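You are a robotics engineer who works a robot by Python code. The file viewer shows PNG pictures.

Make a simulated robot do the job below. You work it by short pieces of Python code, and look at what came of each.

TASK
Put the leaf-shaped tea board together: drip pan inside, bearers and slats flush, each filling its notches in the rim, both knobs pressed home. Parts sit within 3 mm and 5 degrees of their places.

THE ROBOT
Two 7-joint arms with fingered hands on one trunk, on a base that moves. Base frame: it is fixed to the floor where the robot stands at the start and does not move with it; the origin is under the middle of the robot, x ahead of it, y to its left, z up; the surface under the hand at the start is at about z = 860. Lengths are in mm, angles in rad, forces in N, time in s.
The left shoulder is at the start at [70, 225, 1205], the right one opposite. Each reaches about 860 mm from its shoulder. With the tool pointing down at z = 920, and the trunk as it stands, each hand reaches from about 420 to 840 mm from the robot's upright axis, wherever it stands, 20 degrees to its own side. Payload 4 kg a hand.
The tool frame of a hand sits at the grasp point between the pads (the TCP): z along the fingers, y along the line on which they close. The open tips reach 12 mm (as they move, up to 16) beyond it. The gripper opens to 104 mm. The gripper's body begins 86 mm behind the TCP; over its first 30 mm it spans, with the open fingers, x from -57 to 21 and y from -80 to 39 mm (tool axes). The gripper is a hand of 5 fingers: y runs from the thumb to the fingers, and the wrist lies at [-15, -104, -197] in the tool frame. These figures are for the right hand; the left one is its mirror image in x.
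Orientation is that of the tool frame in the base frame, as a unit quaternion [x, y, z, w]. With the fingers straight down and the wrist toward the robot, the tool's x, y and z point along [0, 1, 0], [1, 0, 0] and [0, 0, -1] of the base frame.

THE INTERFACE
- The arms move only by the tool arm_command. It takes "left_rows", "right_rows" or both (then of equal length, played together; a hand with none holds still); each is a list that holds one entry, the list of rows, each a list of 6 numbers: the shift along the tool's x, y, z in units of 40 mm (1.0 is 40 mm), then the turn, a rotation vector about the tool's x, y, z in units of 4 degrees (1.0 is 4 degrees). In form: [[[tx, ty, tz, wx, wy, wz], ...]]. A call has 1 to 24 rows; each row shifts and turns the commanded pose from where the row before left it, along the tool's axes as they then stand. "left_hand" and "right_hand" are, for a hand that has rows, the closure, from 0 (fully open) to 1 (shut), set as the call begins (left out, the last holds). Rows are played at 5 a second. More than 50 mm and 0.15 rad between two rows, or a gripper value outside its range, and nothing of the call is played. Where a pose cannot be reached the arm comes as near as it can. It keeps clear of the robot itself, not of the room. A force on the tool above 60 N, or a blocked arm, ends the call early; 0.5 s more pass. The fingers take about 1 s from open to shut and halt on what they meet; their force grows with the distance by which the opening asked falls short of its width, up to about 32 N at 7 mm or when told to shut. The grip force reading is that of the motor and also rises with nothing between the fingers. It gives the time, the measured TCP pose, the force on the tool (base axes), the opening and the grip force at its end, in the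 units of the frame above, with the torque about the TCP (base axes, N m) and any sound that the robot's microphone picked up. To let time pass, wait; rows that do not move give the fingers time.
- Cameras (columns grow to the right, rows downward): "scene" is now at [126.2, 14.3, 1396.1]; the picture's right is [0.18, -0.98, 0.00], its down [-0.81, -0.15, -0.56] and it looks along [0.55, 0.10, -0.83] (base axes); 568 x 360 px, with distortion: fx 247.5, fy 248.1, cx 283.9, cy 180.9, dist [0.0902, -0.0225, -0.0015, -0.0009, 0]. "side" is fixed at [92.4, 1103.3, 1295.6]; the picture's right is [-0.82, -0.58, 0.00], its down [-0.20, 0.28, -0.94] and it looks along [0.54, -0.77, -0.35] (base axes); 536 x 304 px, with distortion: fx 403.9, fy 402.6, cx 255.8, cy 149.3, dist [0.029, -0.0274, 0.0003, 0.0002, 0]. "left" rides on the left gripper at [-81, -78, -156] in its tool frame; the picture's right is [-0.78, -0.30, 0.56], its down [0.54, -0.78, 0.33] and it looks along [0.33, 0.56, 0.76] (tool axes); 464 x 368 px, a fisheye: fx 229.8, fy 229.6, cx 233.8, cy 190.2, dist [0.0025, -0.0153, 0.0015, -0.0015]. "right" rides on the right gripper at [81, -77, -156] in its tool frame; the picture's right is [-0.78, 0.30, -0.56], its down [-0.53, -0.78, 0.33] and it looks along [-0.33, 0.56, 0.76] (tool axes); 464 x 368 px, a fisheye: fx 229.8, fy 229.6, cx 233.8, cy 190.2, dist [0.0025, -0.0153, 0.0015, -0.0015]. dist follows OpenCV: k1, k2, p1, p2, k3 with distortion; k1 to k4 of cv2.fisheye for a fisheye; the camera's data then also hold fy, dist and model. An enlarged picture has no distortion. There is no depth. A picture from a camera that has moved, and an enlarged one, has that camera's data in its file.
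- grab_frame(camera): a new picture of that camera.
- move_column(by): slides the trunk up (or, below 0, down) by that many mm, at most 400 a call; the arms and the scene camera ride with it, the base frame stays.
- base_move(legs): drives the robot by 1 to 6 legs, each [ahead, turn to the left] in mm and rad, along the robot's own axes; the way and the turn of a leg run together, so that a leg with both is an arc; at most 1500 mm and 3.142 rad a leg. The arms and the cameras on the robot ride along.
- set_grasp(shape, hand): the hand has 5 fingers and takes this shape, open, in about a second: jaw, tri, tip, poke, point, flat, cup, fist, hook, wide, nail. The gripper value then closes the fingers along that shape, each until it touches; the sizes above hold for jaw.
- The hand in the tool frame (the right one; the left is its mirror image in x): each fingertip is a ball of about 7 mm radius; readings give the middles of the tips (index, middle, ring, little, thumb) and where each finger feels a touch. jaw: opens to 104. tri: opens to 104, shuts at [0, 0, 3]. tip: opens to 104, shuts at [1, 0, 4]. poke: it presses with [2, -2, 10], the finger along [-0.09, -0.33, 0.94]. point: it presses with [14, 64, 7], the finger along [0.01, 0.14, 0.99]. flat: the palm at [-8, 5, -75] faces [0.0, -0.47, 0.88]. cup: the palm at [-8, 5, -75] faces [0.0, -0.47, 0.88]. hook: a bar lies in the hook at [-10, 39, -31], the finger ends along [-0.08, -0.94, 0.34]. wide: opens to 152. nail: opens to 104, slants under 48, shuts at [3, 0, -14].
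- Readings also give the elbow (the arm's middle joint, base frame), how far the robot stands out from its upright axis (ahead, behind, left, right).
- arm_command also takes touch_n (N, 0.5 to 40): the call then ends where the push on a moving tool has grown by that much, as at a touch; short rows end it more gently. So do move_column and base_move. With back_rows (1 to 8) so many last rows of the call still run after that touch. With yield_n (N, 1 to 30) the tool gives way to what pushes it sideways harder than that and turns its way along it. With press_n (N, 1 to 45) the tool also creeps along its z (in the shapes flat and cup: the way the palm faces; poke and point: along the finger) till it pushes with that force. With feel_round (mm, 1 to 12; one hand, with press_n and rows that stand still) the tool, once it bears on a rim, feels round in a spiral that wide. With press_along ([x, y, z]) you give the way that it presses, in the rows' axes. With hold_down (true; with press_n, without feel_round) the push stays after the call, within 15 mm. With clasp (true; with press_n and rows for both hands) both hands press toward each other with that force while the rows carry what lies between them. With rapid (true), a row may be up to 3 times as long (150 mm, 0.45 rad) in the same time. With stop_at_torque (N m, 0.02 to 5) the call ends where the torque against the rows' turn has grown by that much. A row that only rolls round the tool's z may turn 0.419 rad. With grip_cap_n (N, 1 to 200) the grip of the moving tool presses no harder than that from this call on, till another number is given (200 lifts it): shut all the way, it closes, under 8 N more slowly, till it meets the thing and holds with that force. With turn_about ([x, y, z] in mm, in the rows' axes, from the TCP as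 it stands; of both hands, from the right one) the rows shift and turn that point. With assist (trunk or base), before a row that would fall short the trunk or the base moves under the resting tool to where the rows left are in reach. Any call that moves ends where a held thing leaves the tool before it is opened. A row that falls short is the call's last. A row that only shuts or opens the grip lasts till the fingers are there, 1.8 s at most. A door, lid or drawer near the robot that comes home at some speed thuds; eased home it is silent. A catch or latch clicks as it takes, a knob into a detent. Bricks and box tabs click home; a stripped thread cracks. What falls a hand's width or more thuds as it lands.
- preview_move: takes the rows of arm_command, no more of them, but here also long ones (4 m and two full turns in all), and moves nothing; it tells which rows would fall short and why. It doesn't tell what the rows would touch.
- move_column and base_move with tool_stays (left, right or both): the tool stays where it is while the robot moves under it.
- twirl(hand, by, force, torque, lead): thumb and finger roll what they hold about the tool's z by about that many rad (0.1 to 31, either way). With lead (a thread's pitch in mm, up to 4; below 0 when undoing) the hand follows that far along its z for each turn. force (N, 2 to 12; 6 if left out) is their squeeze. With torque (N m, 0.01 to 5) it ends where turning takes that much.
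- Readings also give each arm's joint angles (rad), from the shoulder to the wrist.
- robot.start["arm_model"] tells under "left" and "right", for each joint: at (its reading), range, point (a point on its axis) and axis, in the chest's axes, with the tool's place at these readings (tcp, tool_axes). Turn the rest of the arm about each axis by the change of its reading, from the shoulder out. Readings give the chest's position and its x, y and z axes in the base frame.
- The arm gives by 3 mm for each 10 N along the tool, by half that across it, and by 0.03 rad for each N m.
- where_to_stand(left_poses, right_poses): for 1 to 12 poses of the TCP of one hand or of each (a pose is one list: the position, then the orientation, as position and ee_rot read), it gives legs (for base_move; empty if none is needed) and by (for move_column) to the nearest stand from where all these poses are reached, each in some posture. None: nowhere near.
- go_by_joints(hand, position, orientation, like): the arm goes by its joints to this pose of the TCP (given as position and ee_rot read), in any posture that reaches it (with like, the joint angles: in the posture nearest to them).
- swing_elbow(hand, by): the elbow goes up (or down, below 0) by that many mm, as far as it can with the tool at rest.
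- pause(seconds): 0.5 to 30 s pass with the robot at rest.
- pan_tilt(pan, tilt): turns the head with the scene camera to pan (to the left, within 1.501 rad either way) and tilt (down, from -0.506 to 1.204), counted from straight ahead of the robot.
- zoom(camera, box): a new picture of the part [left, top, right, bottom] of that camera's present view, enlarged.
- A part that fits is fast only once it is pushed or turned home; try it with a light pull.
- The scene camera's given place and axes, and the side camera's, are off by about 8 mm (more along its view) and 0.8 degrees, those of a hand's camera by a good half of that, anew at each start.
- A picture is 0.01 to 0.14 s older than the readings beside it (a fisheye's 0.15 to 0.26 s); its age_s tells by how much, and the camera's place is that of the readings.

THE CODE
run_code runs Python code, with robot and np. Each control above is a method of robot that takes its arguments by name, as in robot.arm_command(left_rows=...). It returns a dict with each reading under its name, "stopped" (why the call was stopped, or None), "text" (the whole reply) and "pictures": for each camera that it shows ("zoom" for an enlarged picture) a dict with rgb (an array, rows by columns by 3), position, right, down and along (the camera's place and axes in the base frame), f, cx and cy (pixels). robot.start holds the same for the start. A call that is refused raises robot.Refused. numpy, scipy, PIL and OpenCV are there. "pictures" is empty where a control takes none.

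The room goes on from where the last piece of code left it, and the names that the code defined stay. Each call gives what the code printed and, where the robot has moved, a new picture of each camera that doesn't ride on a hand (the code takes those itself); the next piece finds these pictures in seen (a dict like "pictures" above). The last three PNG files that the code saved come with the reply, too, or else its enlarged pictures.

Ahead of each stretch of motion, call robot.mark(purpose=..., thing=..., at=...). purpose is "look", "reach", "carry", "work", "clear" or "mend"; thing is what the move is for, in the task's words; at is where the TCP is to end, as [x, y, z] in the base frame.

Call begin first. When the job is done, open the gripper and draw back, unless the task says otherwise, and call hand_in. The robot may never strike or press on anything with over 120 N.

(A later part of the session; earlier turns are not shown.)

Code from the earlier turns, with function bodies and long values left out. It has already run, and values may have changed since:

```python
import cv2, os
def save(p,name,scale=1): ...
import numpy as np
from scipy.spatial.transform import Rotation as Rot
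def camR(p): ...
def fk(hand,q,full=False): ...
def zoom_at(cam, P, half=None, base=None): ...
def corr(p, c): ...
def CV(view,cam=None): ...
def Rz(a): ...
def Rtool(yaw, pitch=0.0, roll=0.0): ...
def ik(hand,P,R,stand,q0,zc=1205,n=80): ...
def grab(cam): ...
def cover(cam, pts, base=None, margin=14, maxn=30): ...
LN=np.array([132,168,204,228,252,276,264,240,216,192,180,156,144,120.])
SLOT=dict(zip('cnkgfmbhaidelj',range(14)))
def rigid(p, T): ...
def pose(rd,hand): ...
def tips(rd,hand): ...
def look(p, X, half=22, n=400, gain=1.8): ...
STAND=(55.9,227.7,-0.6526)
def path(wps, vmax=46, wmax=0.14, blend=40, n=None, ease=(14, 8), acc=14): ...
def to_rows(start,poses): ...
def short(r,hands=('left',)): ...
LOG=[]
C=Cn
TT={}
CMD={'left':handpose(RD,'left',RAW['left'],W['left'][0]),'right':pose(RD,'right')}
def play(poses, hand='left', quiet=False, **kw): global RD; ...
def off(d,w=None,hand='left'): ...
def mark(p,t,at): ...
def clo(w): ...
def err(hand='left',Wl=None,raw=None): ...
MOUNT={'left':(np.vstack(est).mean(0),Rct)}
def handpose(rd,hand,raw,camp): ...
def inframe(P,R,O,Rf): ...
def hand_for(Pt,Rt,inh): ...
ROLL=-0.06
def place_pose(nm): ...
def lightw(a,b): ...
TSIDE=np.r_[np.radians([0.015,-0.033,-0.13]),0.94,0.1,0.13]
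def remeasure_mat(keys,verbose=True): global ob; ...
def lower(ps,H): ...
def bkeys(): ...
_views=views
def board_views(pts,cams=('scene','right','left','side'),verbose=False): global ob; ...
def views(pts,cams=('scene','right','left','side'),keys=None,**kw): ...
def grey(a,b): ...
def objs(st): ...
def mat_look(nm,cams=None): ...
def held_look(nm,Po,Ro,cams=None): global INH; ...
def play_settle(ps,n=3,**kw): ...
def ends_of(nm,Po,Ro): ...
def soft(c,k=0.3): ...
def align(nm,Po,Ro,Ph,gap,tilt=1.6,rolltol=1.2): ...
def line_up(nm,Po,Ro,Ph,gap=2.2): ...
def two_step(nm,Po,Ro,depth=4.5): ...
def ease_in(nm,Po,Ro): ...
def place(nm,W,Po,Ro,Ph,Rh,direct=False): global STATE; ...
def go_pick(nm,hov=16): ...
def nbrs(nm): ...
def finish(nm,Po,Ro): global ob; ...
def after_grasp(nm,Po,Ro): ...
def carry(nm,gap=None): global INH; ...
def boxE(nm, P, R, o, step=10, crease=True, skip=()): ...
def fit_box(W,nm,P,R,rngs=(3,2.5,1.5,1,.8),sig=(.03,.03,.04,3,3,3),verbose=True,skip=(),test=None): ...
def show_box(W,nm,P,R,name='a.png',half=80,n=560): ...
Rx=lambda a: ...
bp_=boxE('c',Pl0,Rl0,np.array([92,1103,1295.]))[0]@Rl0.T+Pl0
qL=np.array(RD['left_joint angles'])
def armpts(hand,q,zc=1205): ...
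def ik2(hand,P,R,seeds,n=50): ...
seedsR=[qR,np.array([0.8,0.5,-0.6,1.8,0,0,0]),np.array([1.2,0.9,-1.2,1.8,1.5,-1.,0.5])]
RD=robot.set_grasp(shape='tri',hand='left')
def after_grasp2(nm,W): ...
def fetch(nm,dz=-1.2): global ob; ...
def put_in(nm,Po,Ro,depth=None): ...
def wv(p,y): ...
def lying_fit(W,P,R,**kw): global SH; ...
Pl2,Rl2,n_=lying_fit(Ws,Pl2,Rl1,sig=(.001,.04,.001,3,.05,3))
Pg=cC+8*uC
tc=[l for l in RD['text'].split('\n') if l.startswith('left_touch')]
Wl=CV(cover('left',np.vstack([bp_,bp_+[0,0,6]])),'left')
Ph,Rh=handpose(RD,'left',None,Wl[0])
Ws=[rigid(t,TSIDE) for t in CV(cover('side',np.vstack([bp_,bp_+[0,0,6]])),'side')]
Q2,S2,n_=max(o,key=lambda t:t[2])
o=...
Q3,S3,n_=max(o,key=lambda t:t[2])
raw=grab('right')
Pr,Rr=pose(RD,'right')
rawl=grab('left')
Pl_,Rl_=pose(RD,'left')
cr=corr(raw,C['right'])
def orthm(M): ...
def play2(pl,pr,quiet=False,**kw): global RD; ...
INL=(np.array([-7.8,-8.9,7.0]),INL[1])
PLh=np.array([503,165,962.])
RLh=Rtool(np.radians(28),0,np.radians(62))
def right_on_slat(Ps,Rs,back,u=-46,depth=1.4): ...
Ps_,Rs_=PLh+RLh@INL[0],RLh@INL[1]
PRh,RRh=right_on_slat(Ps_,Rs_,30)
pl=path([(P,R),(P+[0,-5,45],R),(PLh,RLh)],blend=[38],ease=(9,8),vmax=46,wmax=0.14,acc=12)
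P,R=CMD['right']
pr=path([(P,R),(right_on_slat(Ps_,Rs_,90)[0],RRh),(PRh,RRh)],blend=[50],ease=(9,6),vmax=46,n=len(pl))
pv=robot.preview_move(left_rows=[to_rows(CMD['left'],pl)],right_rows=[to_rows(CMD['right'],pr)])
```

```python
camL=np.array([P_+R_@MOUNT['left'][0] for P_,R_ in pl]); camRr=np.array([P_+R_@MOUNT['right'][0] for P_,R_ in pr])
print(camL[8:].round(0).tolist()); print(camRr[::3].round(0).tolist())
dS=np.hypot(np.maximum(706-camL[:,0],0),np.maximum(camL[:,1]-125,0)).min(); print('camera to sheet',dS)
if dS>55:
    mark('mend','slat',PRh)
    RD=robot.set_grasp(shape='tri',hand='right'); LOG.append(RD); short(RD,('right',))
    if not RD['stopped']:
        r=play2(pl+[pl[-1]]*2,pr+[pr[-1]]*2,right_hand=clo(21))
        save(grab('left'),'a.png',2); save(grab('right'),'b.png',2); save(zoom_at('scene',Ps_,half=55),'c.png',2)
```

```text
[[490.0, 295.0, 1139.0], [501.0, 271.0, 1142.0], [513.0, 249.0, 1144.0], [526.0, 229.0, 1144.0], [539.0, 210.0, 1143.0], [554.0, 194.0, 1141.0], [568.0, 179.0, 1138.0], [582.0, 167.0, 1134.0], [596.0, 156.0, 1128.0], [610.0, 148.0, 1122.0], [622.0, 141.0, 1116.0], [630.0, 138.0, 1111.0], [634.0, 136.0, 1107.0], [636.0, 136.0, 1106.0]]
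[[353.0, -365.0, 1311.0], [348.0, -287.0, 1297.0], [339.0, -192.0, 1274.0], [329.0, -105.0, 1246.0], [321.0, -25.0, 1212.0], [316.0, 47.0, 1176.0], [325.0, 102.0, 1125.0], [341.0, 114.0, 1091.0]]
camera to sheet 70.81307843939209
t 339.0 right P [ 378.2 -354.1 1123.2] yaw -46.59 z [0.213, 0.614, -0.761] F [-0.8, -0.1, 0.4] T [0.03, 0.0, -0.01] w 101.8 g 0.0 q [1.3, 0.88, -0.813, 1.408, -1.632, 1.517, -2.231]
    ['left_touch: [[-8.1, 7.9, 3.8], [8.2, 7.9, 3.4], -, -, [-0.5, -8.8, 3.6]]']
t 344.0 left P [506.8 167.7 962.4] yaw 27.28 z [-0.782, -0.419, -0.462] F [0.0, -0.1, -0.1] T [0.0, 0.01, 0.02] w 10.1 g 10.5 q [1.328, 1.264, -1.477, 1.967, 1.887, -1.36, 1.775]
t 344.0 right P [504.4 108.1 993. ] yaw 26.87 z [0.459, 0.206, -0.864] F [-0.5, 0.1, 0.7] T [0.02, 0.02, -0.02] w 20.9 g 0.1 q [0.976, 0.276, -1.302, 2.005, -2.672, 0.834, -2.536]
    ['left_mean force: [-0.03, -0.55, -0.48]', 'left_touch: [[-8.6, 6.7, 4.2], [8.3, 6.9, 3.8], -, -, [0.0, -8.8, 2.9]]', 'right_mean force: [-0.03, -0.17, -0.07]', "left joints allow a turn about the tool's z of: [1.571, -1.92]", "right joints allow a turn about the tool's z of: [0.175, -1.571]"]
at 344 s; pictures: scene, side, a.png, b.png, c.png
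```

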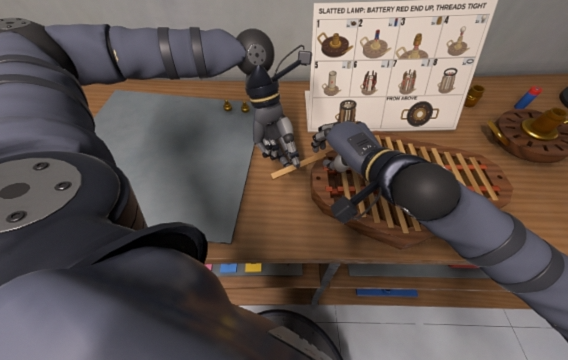

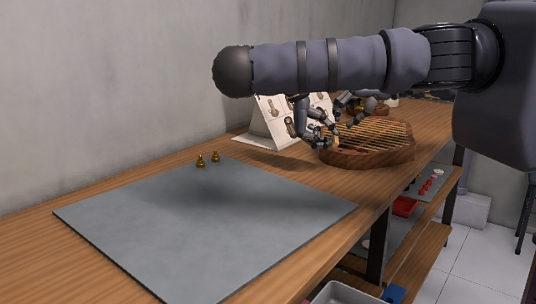

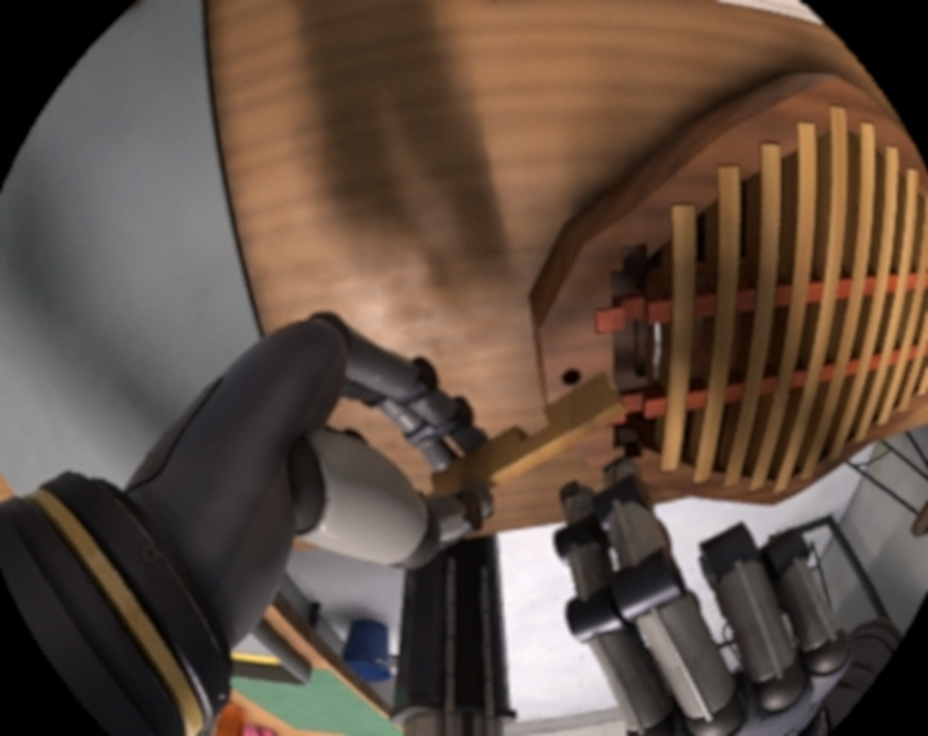

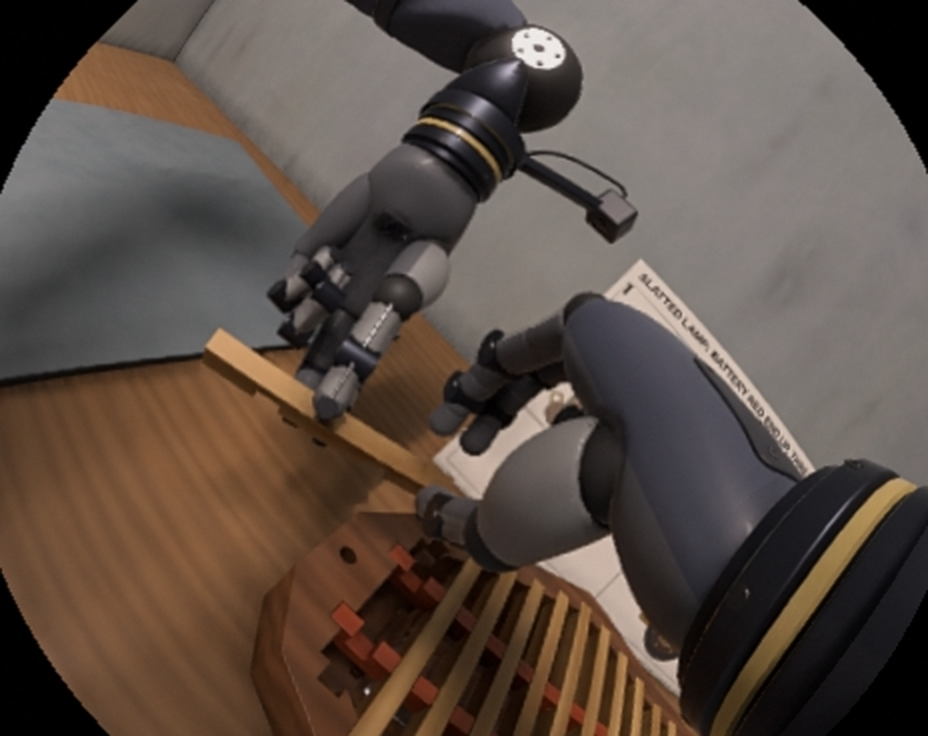

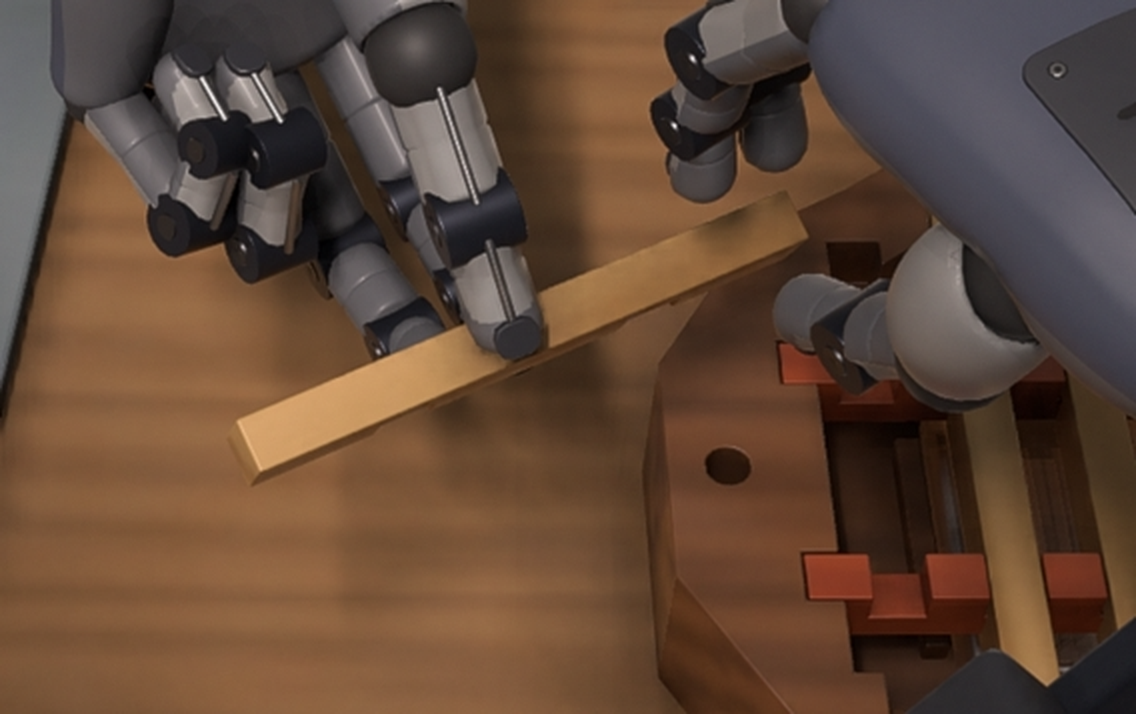

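```python
def allviews(pts,cams=('scene','left','right','side'),verbose=True):
    return _views(pts,cams=cams,keys=bkeys(),verbose=verbose,rngs=(5,4,3,2,1.2,.8))
def box_pts(nm,P,R):
    L=LN[SLOT[nm]]/2; return np.array([[u,y,z] for u in np.linspace(-L,L,12) for y in (-6,6) for z in (0,-16)])@R.T+P
W,RAW=allviews(np.vstack([box_pts('c',Ps_,Rs_),tips(RD,'right')[[0,1,4]],tips(RD,'right')[[0,1,4]]-20*RRh[:,2]]))
err('left',W['left']); err('right',W['right'])
PhL,RhL=handpose(RD,'left',None,W['left'][0]); PhR,RhR=handpose(RD,'right',None,W['right'][0])
W3={c:W[c] for c in ('scene','left','right')}
o=[lying_fit(W3,PhL+RhL@(INL[0]+[0,0,dz]),RhL@INL[1]@Rot.from_rotvec(np.radians([a,b,0])).as_matrix(),rngs=(4,3,2,1.2,.8),verbose=False) for a,b,dz in ((0,0,0),(0,2,0),(0,-2,0),(5,0,0),(-5,0,0),(0,0,1.5))]
Ps1,Rs1,n_=max(o,key=lambda t:t[2]); Ps1,Rs1,n_=lying_fit(W3,Ps1,Rs1,rngs=(1.5,1,.8))
print('in left',(Ps1-PhL)@RhL,np.degrees(Rot.from_matrix(RhL.T@Rs1@Rx(-np.pi/2)).as_rotvec()))
print('right hand vs slat',(PhR-Ps1)@Rs1,np.degrees(Rot.from_matrix(right_on_slat(Ps1,Rs1,0)[1].T@RhR).as_rotvec()))
show_box(W3,'c',Ps1,Rs1,half=75,n=480)
def tipshow(W,hand,Ph,Rh,name='b.png',half=30,n=400,idx=(0,1,4)):
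    ft=np.array(RD[hand+'_fingertips'])[list(idx)]@Rh.T+Ph; X=Ph+3*Rh[:,2]; out=[]
    for c in W:
        im,U,V=look(W[c],X,half=half,n=n); o=W[c][0]['position']; d=(X-o)/np.linalg.norm(X-o)
        for f in ft:
            k=((X-o)@d)/((f-o)@d); y=o+(f-o)*k-X; cv2.circle(im,(int((y@U+half)*n/2/half*16),int((half-y@V)*n/2/half*16)),int(7*k*n/2/half*16),(0,255,0),1,cv2.LINE_AA,4)
        out.append(im)
    save(np.hstack(out),name)
tipshow(W,'right',PhR,RhR)
```

```text
scene 7 n 153 inl 147 mad 0.071 T [ 0.   -0.06 -0.04] [-0.99 -0.29 -0.35]
left 11 n 263 inl 251 mad 0.091 T [ 0.1  -0.07 -0.06] [-1.83 -1.42  0.5 ]
right 10 n 140 inl 139 mad 0.063 T [ 0.06  0.13 -0.11] [-0.61 -1.01  0.29]
side 2 n 281 inl 270 mad 0.056 T [ 0.04 -0.03 -0.07] [-0.11 -0.33  0.86]
read-cmd [3.8 2.7 0.4] [-0.55  0.26 -0.03]  cam-cmd [2.56 1.97 0.29] [-0.36  0.24 -0.13]
read-cmd [-1.48  1.37 -0.02] [-0.03  0.08  0.13]  cam-cmd [-2.02  0.82 -0.69] [0.17 0.13 0.02]
  fit {'scene': (23, 23, 0.08), 'left': (19, 18, 0.09), 'right': (27, 27, 0.03)} cost 15.0
in left [-6.59 -8.9   6.53] [2.49 1.47 0.76]
right hand vs slat [-45.81   5.74  30.27] [-1.68 -0.7  -0.24]
at 344 s; pictures: a.png, b.png
```

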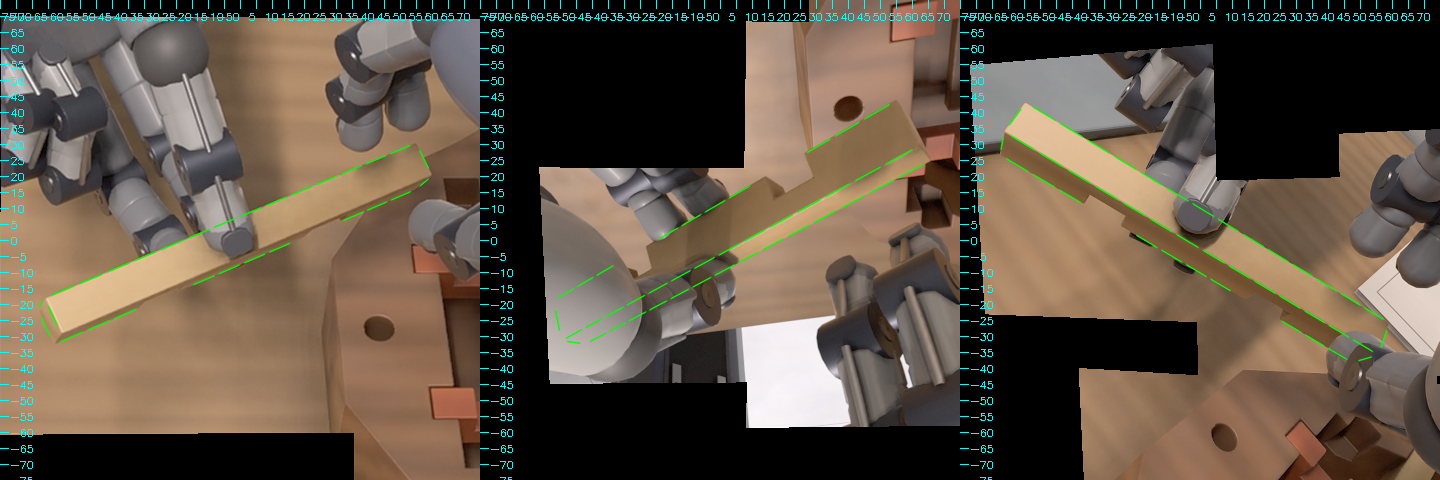

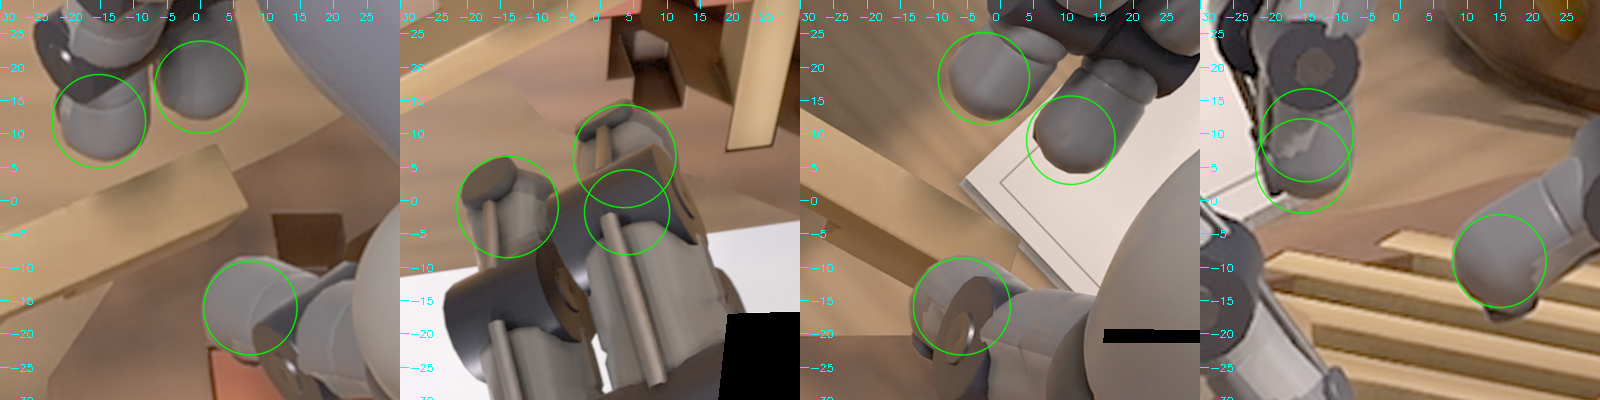

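```python
def toward(hand,Ph,Rh,Pt,Rt,fr,ax=None):
    # shifts of the commanded pose that take the measured pose (Ph,Rh) to (Pt,Rt); fr: (across, along ax) fractions
    w=Rot.from_matrix(Rt@Rh.T).as_rotvec(); d=Pt-Ph; ax=Rt[:,2] if ax is None else ax; da=ax*(d@ax); out=[]
    for f in fr:
        f,g=(f,f) if np.isscalar(f) else f
        out.append(off((d-da)*f+da*g,w*f,hand))
    return out
Pt,Rt=right_on_slat(Ps1,Rs1,0,u=-45,depth=1.3)
ps=toward('right',PhR,RhR,Pt,Rt,[(.4,.12),(.8,.3),(1,.5),(1,.68),(1,.83),(1,.94),1])
r=play(ps+[ps[-1]]*3,hand='right',touch_n=2.5)
def ho_look():
    global W,PhL,RhL,PhR,RhR,Ps1,Rs1
    W,RAW=allviews(np.vstack([box_pts('c',Ps1,Rs1),tips(RD,'right')[[0,1,4]],tips(RD,'right')[[0,1,4]]-20*RRh[:,2]]),verbose=False)
    PhL,RhL=handpose(RD,'left',None,W['left'][0]); PhR,RhR=handpose(RD,'right',None,W['right'][0]); err('right',W['right'])
    W3={c:W[c] for c in ('scene','left','right')}; P0,R0=Ps1,Rs1
    Ps1,Rs1,n_=lying_fit(W3,Ps1,Rs1,rngs=(3,2,1.2,.8)); print('slat moved',*inframe(Ps1,Rs1,P0,R0))
    print('right hand vs slat',(PhR-Ps1)@Rs1,np.degrees(Rot.from_matrix(right_on_slat(Ps1,Rs1,0)[1].T@RhR).as_rotvec()))
    show_box(W3,'c',Ps1,Rs1,half=75,n=480); tipshow(W,'right',PhR,RhR)
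ho_look(); print(RD['right_fingertips'])
```

```text
t 346.3 right P [520.6 115.7 967.1] yaw 26.53 z [0.438, 0.211, -0.874] F [-0.2, 0.5, 0.6] T [0.02, -0.02, -0.03] w 20.9 g 0.2 q [0.958, 0.229, -1.333, 1.908, -2.683, 0.789, -2.548]
    ['left_mean force: [-0.06, 0.2, -0.09]', 'left_touch: [[-7.9, 7.0, 3.6], [8.2, 7.0, 5.0], -, -, [0.2, -8.8, 2.5]]', 'right_mean force: [0.15, 0.3, -0.32]', "right joints allow a turn about the tool's z of: [0.175, -0.524]"]
read-cmd [-1.66  0.13  0.23] [ 0.31 -0.39  0.14]  cam-cmd [-2.58  0.54 -1.3 ] [ 0.31 -0.18 -0.07]
  fit {'scene': (15, 14, 0.07), 'left': (8, 8, 0.06), 'right': (29, 26, 0.01)} cost 12.3
slat moved [0.25 0.11 0.03] [ 0.67  1.04 -0.01]
right hand vs slat [-45.22   0.68  -2.46] [-1.01  1.    0.13]
[[9.1, 17.0, 4.4], [-8.5, 15.8, 4.2], [-25.0, -7.1, -55.1], [-36.2, -7.1, -61.5], [0.1, -17.8, 2.7]]
at 346 s; pictures: scene, side, a.png, b.png
```

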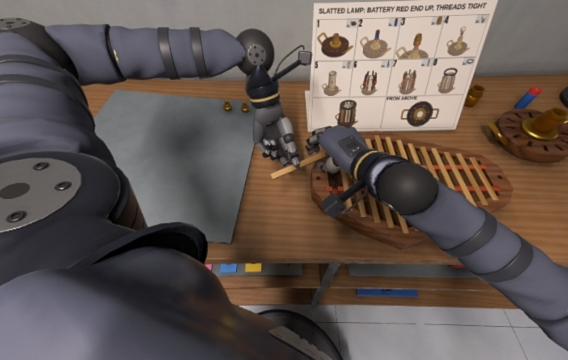

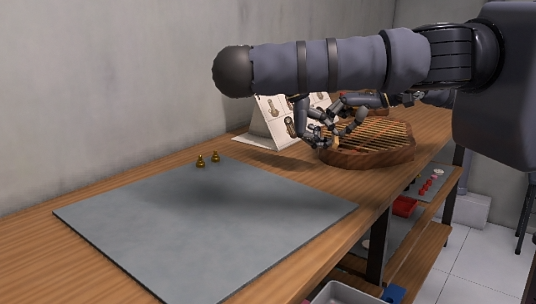

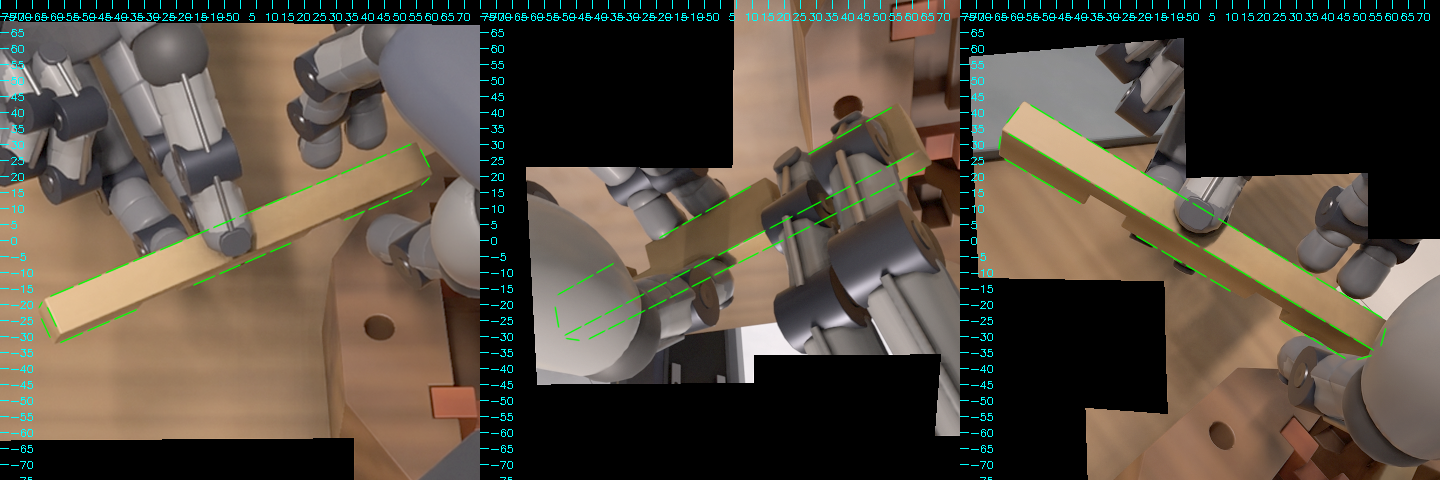

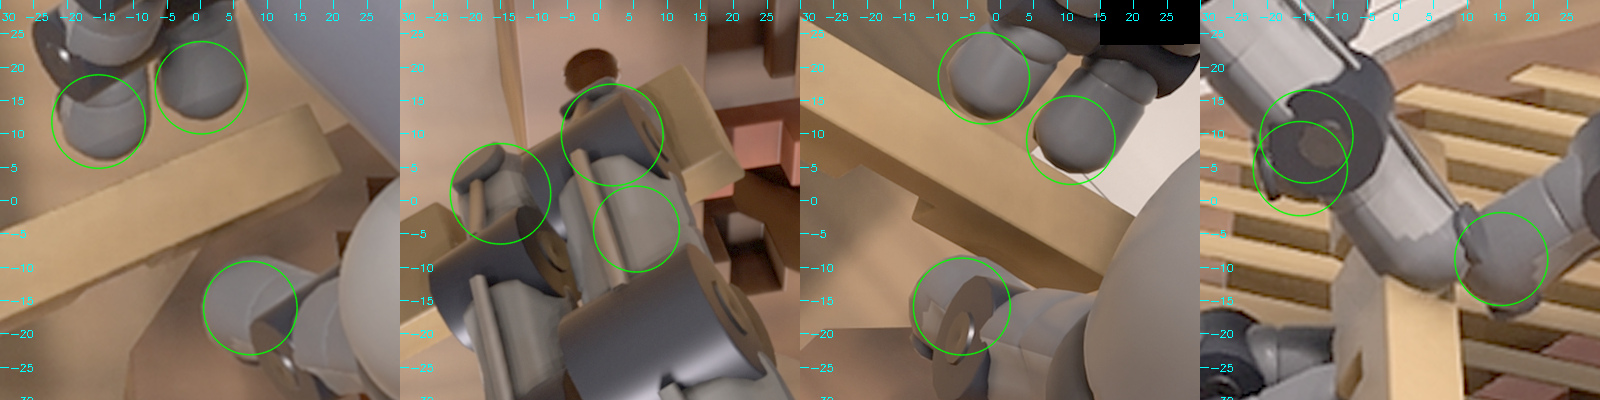

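```python
d=Rs1@[0,-0.8,1.1]
r=play([off(d,None,'right')],hand='right',quiet=True)
r=play([CMD['right']]*3,hand='right',right_hand=1.0,grip_cap_n=10)
ho_look(); print(RD['right_fingertips'])
```

```text
t 348.3 right P [521.3 116.8 967.3] yaw 26.53 z [0.438, 0.211, -0.874] F [-0.7, -0.1, 0.0] T [0.03, 0.02, -0.03] w 5.6 g 10.0 q [0.962, 0.229, -1.332, 1.909, -2.679, 0.792, -2.548]
    ['left_mean force: [0.28, 0.12, -0.62]', 'left_touch: [[-7.3, 7.0, 4.4], [8.2, 7.0, 4.3], -, -, [0.6, -8.5, 2.9]]', 'right_mean force: [-0.11, -0.06, 0.05]', 'right_touch: [[8.8, 4.5, 2.9], [-9.0, 4.8, 3.7], -, -, [0.0, -7.0, 4.5]]', "right joints allow a turn about the tool's z of: [0.175, -0.524]"]
read-cmd [-1.2   1.09 -0.91] [ 0.31 -0.39  0.14]  cam-cmd [-2.63  0.56 -0.81] [ 0.27 -0.18 -0.07]
  fit {'scene': (22, 20, 0.1), 'left': (10, 10, 0.08), 'right': (30, 30, 0.08)} cost 20.3
slat moved [-0.14  0.13 -0.08] [-0.85 -0.74 -0.87]
right hand vs slat [-45.04  -1.09  -0.24] [-0.13  0.29 -0.8 ]
[[9.0, 9.8, 3.7], [-7.9, 10.4, 4.0], [-24.2, -7.0, -59.8], [-35.1, -7.8, -65.7], [-0.1, -12.0, 3.0]]
at 348 s; pictures: scene, side, a.png, b.png
```

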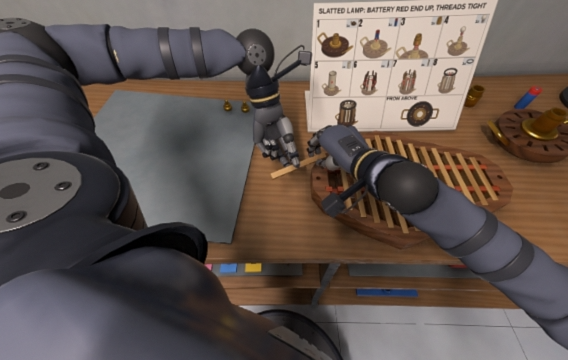

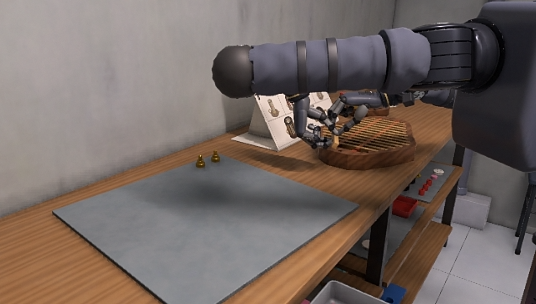

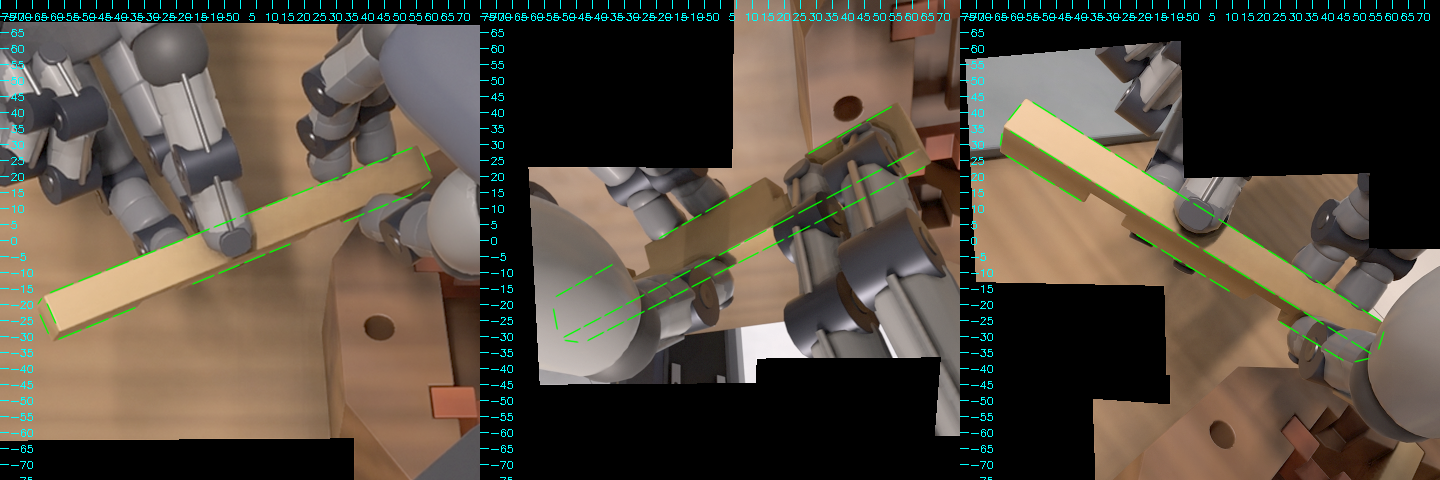

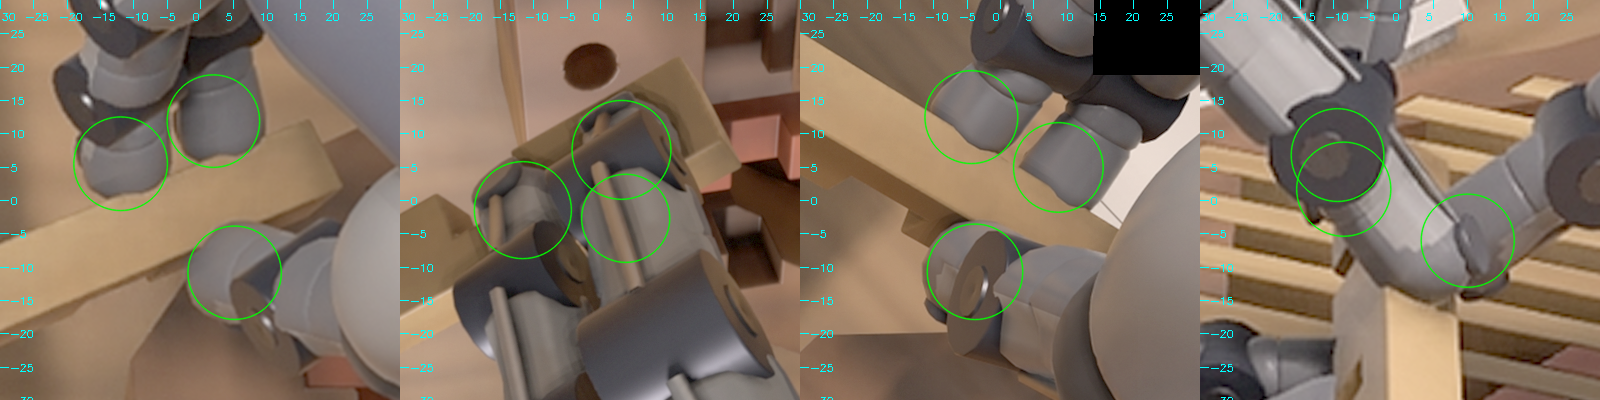

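```python
d=Rs1@[0,0.4,-1.0]
r=play([CMD['right'],off(d,None,'right'),off(d,None,'right')],hand='right',right_hand=clo(15),quiet=True)
r=play([CMD['right']]*3,hand='right',right_hand=1.0,grip_cap_n=10)
ho_look(); print(RD['right_fingertips'])
```

```text
t 351.5 right P [521.9 116.9 966.7] yaw 26.53 z [0.438, 0.211, -0.874] F [-0.2, 0.1, -0.2] T [0.0, 0.03, 0.01] w 9.8 g 10.1 q [0.96, 0.229, -1.333, 1.908, -2.681, 0.789, -2.548]
    ['left_mean force: [-0.04, -0.09, 0.17]', 'left_touch: [[-8.7, 6.8, 3.5], [8.8, 7.1, 4.0], -, -, [-0.1, -9.4, 3.3]]', 'right_mean force: [0.2, 0.4, 0.01]', 'right_touch: [[9.2, 5.0, 3.4], [-9.5, 5.0, 2.8], -, -, [0.6, -7.9, 3.0]]', "right joints allow a turn about the tool's z of: [0.175, -0.524]"]
read-cmd [-0.66  1.16 -0.43] [ 0.31 -0.39  0.14]  cam-cmd [-2.39  0.53 -0.97] [ 0.31 -0.17 -0.07]
  fit {'scene': (17, 16, 0.1), 'left': (8, 8, 0.05), 'right': (26, 25, 0.02)} cost 8.7
slat moved [-0.23  0.28  0.19] [-0.03  0.28  0.42]
right hand vs slat [-44.95  -0.75  -1.88] [-0.11  0.57 -0.35]
[[9.9, 11.3, 4.3], [-8.8, 10.3, 4.0], [-25.1, -7.0, -62.9], [-35.8, -6.6, -69.0], [-0.1, -11.5, 1.6]]
at 352 s; pictures: scene, side, a.png, b.png
```

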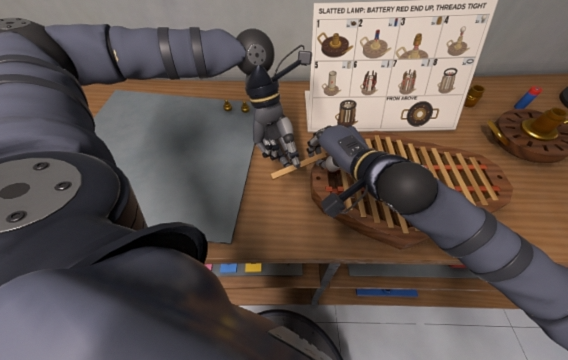

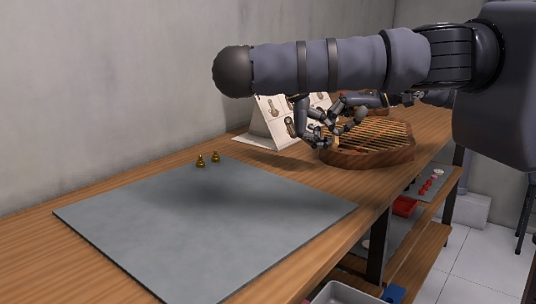

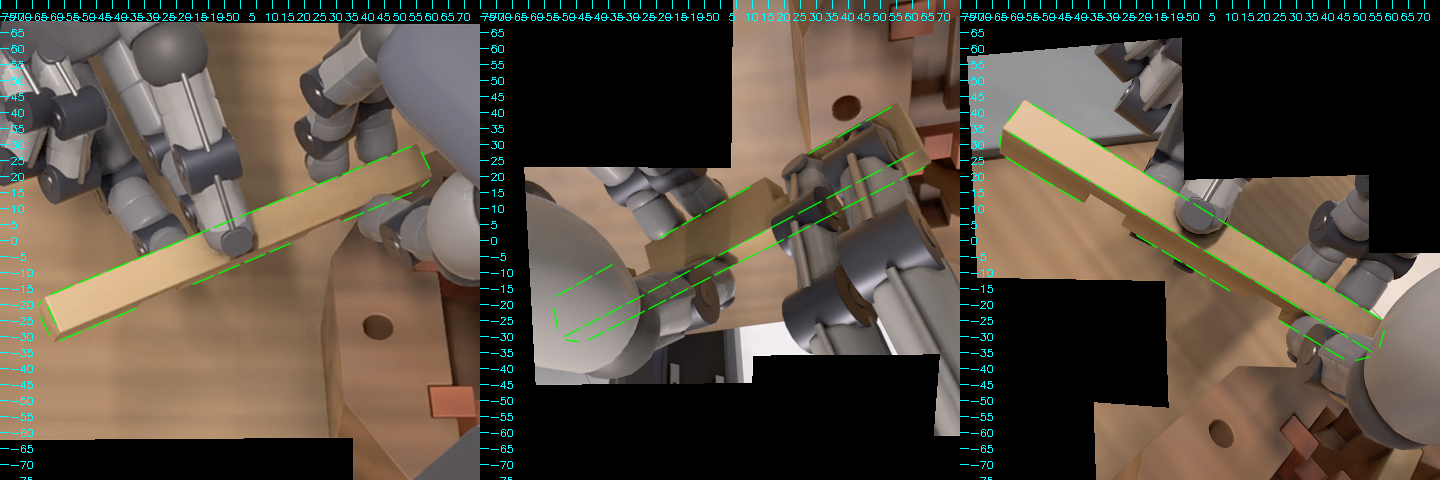

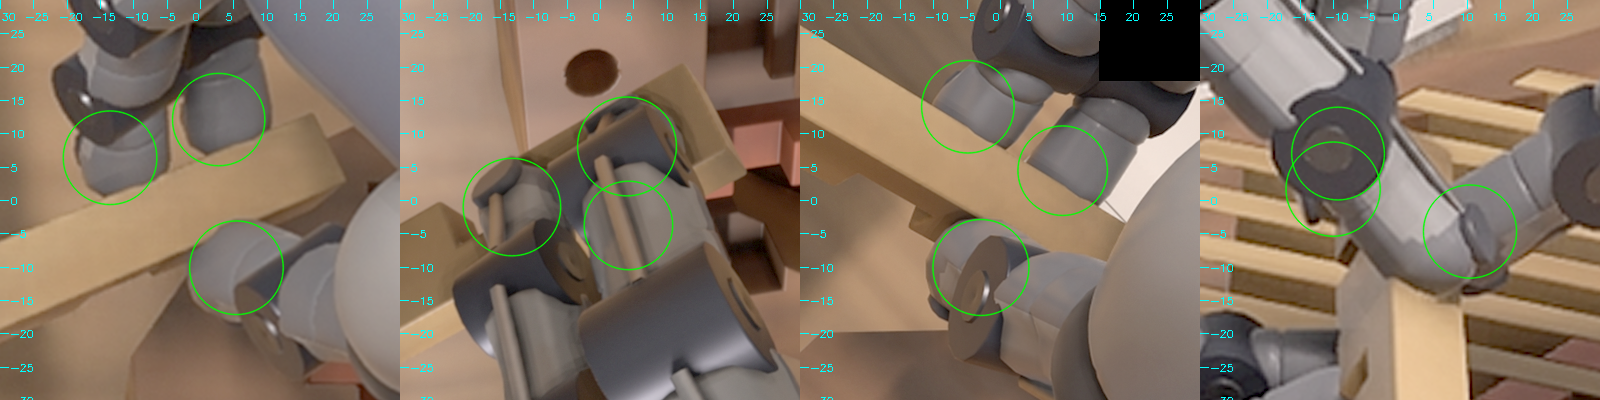

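```python
INR=((Ps1-PhR)@RhR,RhR.T@Rs1); CMD['right']=(PhR,CMD['right'][1])
zL=CMD['left'][1][:,2]
mark('clear','slat',CMD['left'][0]-60*zL)
r=play([off([0,0,0])]*2+[off(-zL*t) for t in (3,10,22,38,52,60,60)],left_hand=clo(34))
print([l for l in RD['text'].split('\n') if 'touch' in l])
W,RAW=allviews(box_pts('c',Ps1,Rs1),verbose=False); PhR,RhR=handpose(RD,'right',None,W['right'][0]); err('right',W['right'])
o=[lying_fit({c:W[c] for c in ('scene','left','right')},PhR+RhR@INR[0],RhR@Rot.from_rotvec(np.radians([0,a,b])).as_matrix()@INR[1],rngs=(4,3,2,1.2,.8),verbose=False) for a,b in ((0,0),(-2,0),(0,2),(0,-2))]
Ps1,Rs1,n_=max(o,key=lambda t:t[2]); new=((Ps1-PhR)@RhR,RhR.T@Rs1); print(n_,new[0],np.degrees(Rot.from_matrix(new[1]@INR[1].T).as_rotvec())); INR=new
show_box({c:W[c] for c in ('scene','left','right')},'c',Ps1,Rs1,half=75,n=480)
Ptg,Rtg=place_pose('c'); Rtg2=Rtg@Rz(np.pi)
Pe,Re=hand_for(Ptg+[0,0,16+7],Rtg2,INR); print(Pe,Re.round(2))
P,R=CMD['right']
pr=path([(P,R),(np.r_[Pe[:2],952],Re),(Pe,Re)],blend=[18],ease=(9,5),vmax=40,acc=12); print(len(pr))
pv=robot.preview_move(right_rows=[to_rows(CMD['right'],pr)]); print(pv['text'][-600:])
print(ik('right',Pe,Re,STAND,RD['right_joint angles']))
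```

```text
t 354.6 left P [553.8 193.7 991. ] yaw 27.28 z [-0.782, -0.419, -0.462] F [0.7, -0.6, 0.1] T [0.02, -0.02, 0.0] w 35.2 g 0.0 q [1.368, 1.297, -1.426, 1.833, 1.948, -1.491, 1.644]
    ['right_touch: [[9.2, 5.1, 2.8], [-9.9, 4.9, 3.2], -, -, [-0.3, -7.0, 2.6]]', "left joints allow a turn about the tool's z of: [1.571, -1.571]"]
['right_touch: [[9.2, 5.1, 2.8], [-9.9, 4.9, 3.2], -, -, [-0.3, -7.0, 2.6]]']
read-cmd [1.73 0.53 0.54] [ 0.31 -0.39  0.14]  cam-cmd [ 0.08  0.   -0.04] [ 0.26 -0.17 -0.1 ]
74 [44.8  -0.3  -0.93] [-0.87 -0.97  0.1 ]
[550.16  71.86 926.7 ] [[-1.    0.01 -0.03]
 [ 0.01  1.    0.05]
 [ 0.03  0.05 -1.  ]]
13
right hand would fall short: row 11 (row 11: the arm would meet the robot's body; short by 5.0 mm and 0.07 rad; another posture of the arm reaches the last pose; with assist the robot looks for a place from which the rows are in reach)
right fingertips at the last pose, as now bent (base frame): [[542.0, 83.0, 924.0], [560.0, 83.0, 924.0], [577.0, 64.0, 992.0], [590.0, 63.0, 996.0], [551.0, 61.0, 925.0]]
(array([ 1.34, -0.37, -1.1 ,  0.24, -1.42,  1.51, -3.  ]), np.float64(580.8206549598809), array([1.63, 0.03, 1.47, 0.21, 1.44, 0.5 , 0.  ]), array([ 291.72,  -64.7 , 1144.3 ]))
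at 355 s; pictures: scene, side, a.png
```

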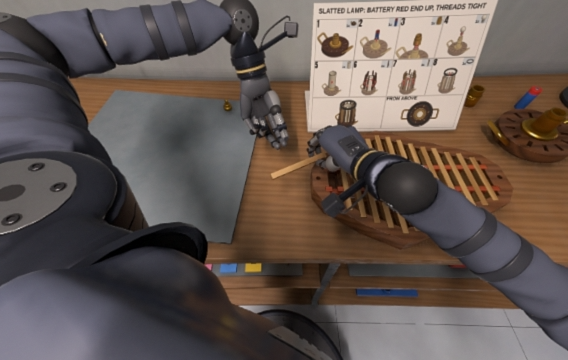

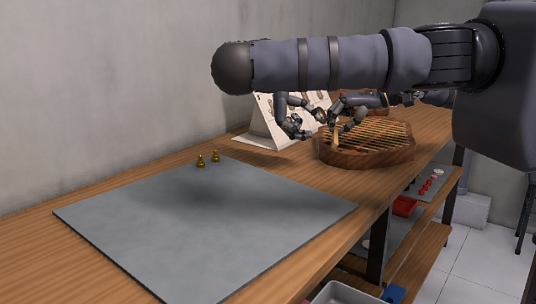

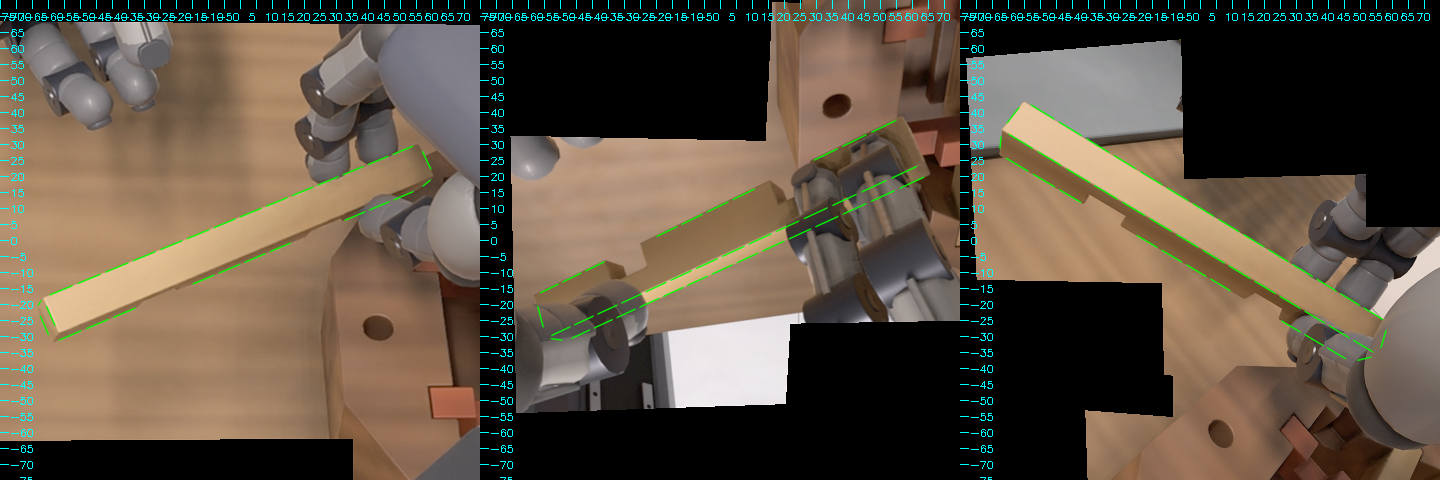

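```python
def ikfree(hand,P,R,q0,fix=None,n=60,stand=None,zc=1205):
    # no joint limits; optionally holds joint 3 (index 2)
    stand=STAND if stand is None else stand
    Rs=Rz(stand[2]); Pl=Rs.T@(P-np.array([stand[0],stand[1],zc])); Rl=Rs.T@R; q=np.array(q0,float); m=np.ones(7,bool)
    if fix is not None: m[fix[0]]=False; q[fix[0]]=fix[1]
    for it in range(n):
        p,r,pts,ax=fk(hand,q,True); e=np.r_[(Pl-p)/300,Rot.from_matrix(Rl@r.T).as_rotvec()]
        J=np.vstack([np.cross(ax,p-pts).T/300,ax.T])[:,m]; dq=J.T@np.linalg.solve(J@J.T+1e-4*np.eye(6),e); dq*=min(1,0.25/max(np.abs(dq).max(),1e-9)); q[m]+=dq
    p,r,pts,ax=fk(hand,q,True); return q,np.linalg.norm(e)*300,Rs@pts[3]+[stand[0],stand[1],zc]
q0=np.array(RD['right_joint angles']); print(q0,RD['right_elbow'])
for nm_,(P_,R_) in (('now',CMD['right']),('end',(Pe,Re))):
    print(nm_)
    for q1 in np.arange(0.4,2.01,0.2):
        q=q0.copy()
        if nm_=='end':
            for P2,R2 in pr[::2]: q,_,_=ikfree('right',P2,R2,q,fix=(0,q1),n=15)
        q,e_,el=ikfree('right',P_,R_,q,fix=(0,q1)); print('  ',q.round(2),round(e_,1),el.round(0))
```

```text
[ 0.96  0.23 -1.33  1.91 -2.68  0.79 -2.55] [152.5, -201.7, 1022.5]
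now
   [ 0.4  -0.1  -0.77  1.91 -2.69  1.12 -3.3 ] 0.0 [114. -42. 909.]
   [ 0.6   0.07 -0.97  1.91 -2.65  0.99 -3.02] 0.0 [ 126. -118.  939.]
   [ 0.8   0.18 -1.17  1.91 -2.65  0.88 -2.76] 0.0 [ 141. -172.  982.]
   [ 1.    0.24 -1.37  1.91 -2.69  0.78 -2.5 ] 0.0 [ 158. -208. 1033.]
   [ 1.2   0.26 -1.57  1.91 -2.76  0.7  -2.21] 0.0 [ 175. -229. 1088.]
   [ 1.4   0.24 -1.77  1.91 -2.88  0.63 -1.89] 0.0 [ 193. -235. 1146.]
   [ 1.6   0.18 -1.97  1.91 -3.05  0.59 -1.52] 0.0 [ 211. -225. 1207.]
   [ 1.8   0.07 -2.17  1.91 -3.25  0.59 -1.09] 0.0 [ 228. -195. 1269.]
   [ 2.   -0.1  -2.37  1.91 -3.45  0.65 -0.62] 0.0 [ 244. -140. 1328.]
end
   [ 0.4  -0.8  -0.12  1.31 -3.17  2.48 -4.92] 225.0 [ 205.  131. 1003.]
   [ 0.6  -0.7  -0.08  1.02 -2.85  2.36 -4.64] 211.0 [ 230.   79. 1008.]
   [ 0.8  -0.7   0.1   0.88 -2.97  2.07 -4.74] 77.4 [ 258.   55. 1043.]
   [ 1.   -0.38 -0.56  0.82 -2.15  1.76 -4.49] 0.0 [ 265.  -48. 1056.]
   [ 1.2  -0.21 -1.12  0.82 -1.52  1.5  -4.42] 0.0 [ 266. -107. 1098.]
   [ 1.4  -0.17 -1.57  0.82 -1.03  1.29 -4.48] 0.0 [ 272. -127. 1150.]
   [ 1.6  -0.21 -2.02  0.82 -0.49  1.15 -4.65] 0.0 [ 281. -118. 1206.]
   [ 1.8  -0.39 -2.59  0.82 -2.89 -1.11 -1.81] 0.0 [ 292.  -68. 1257.]
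   [ 2.   -0.55 -2.92  0.99 -5.48  1.11  1.06] 33.8 [ 290.  -12. 1303.]
at 355 s; pictures: none, as the robot has not moved
```

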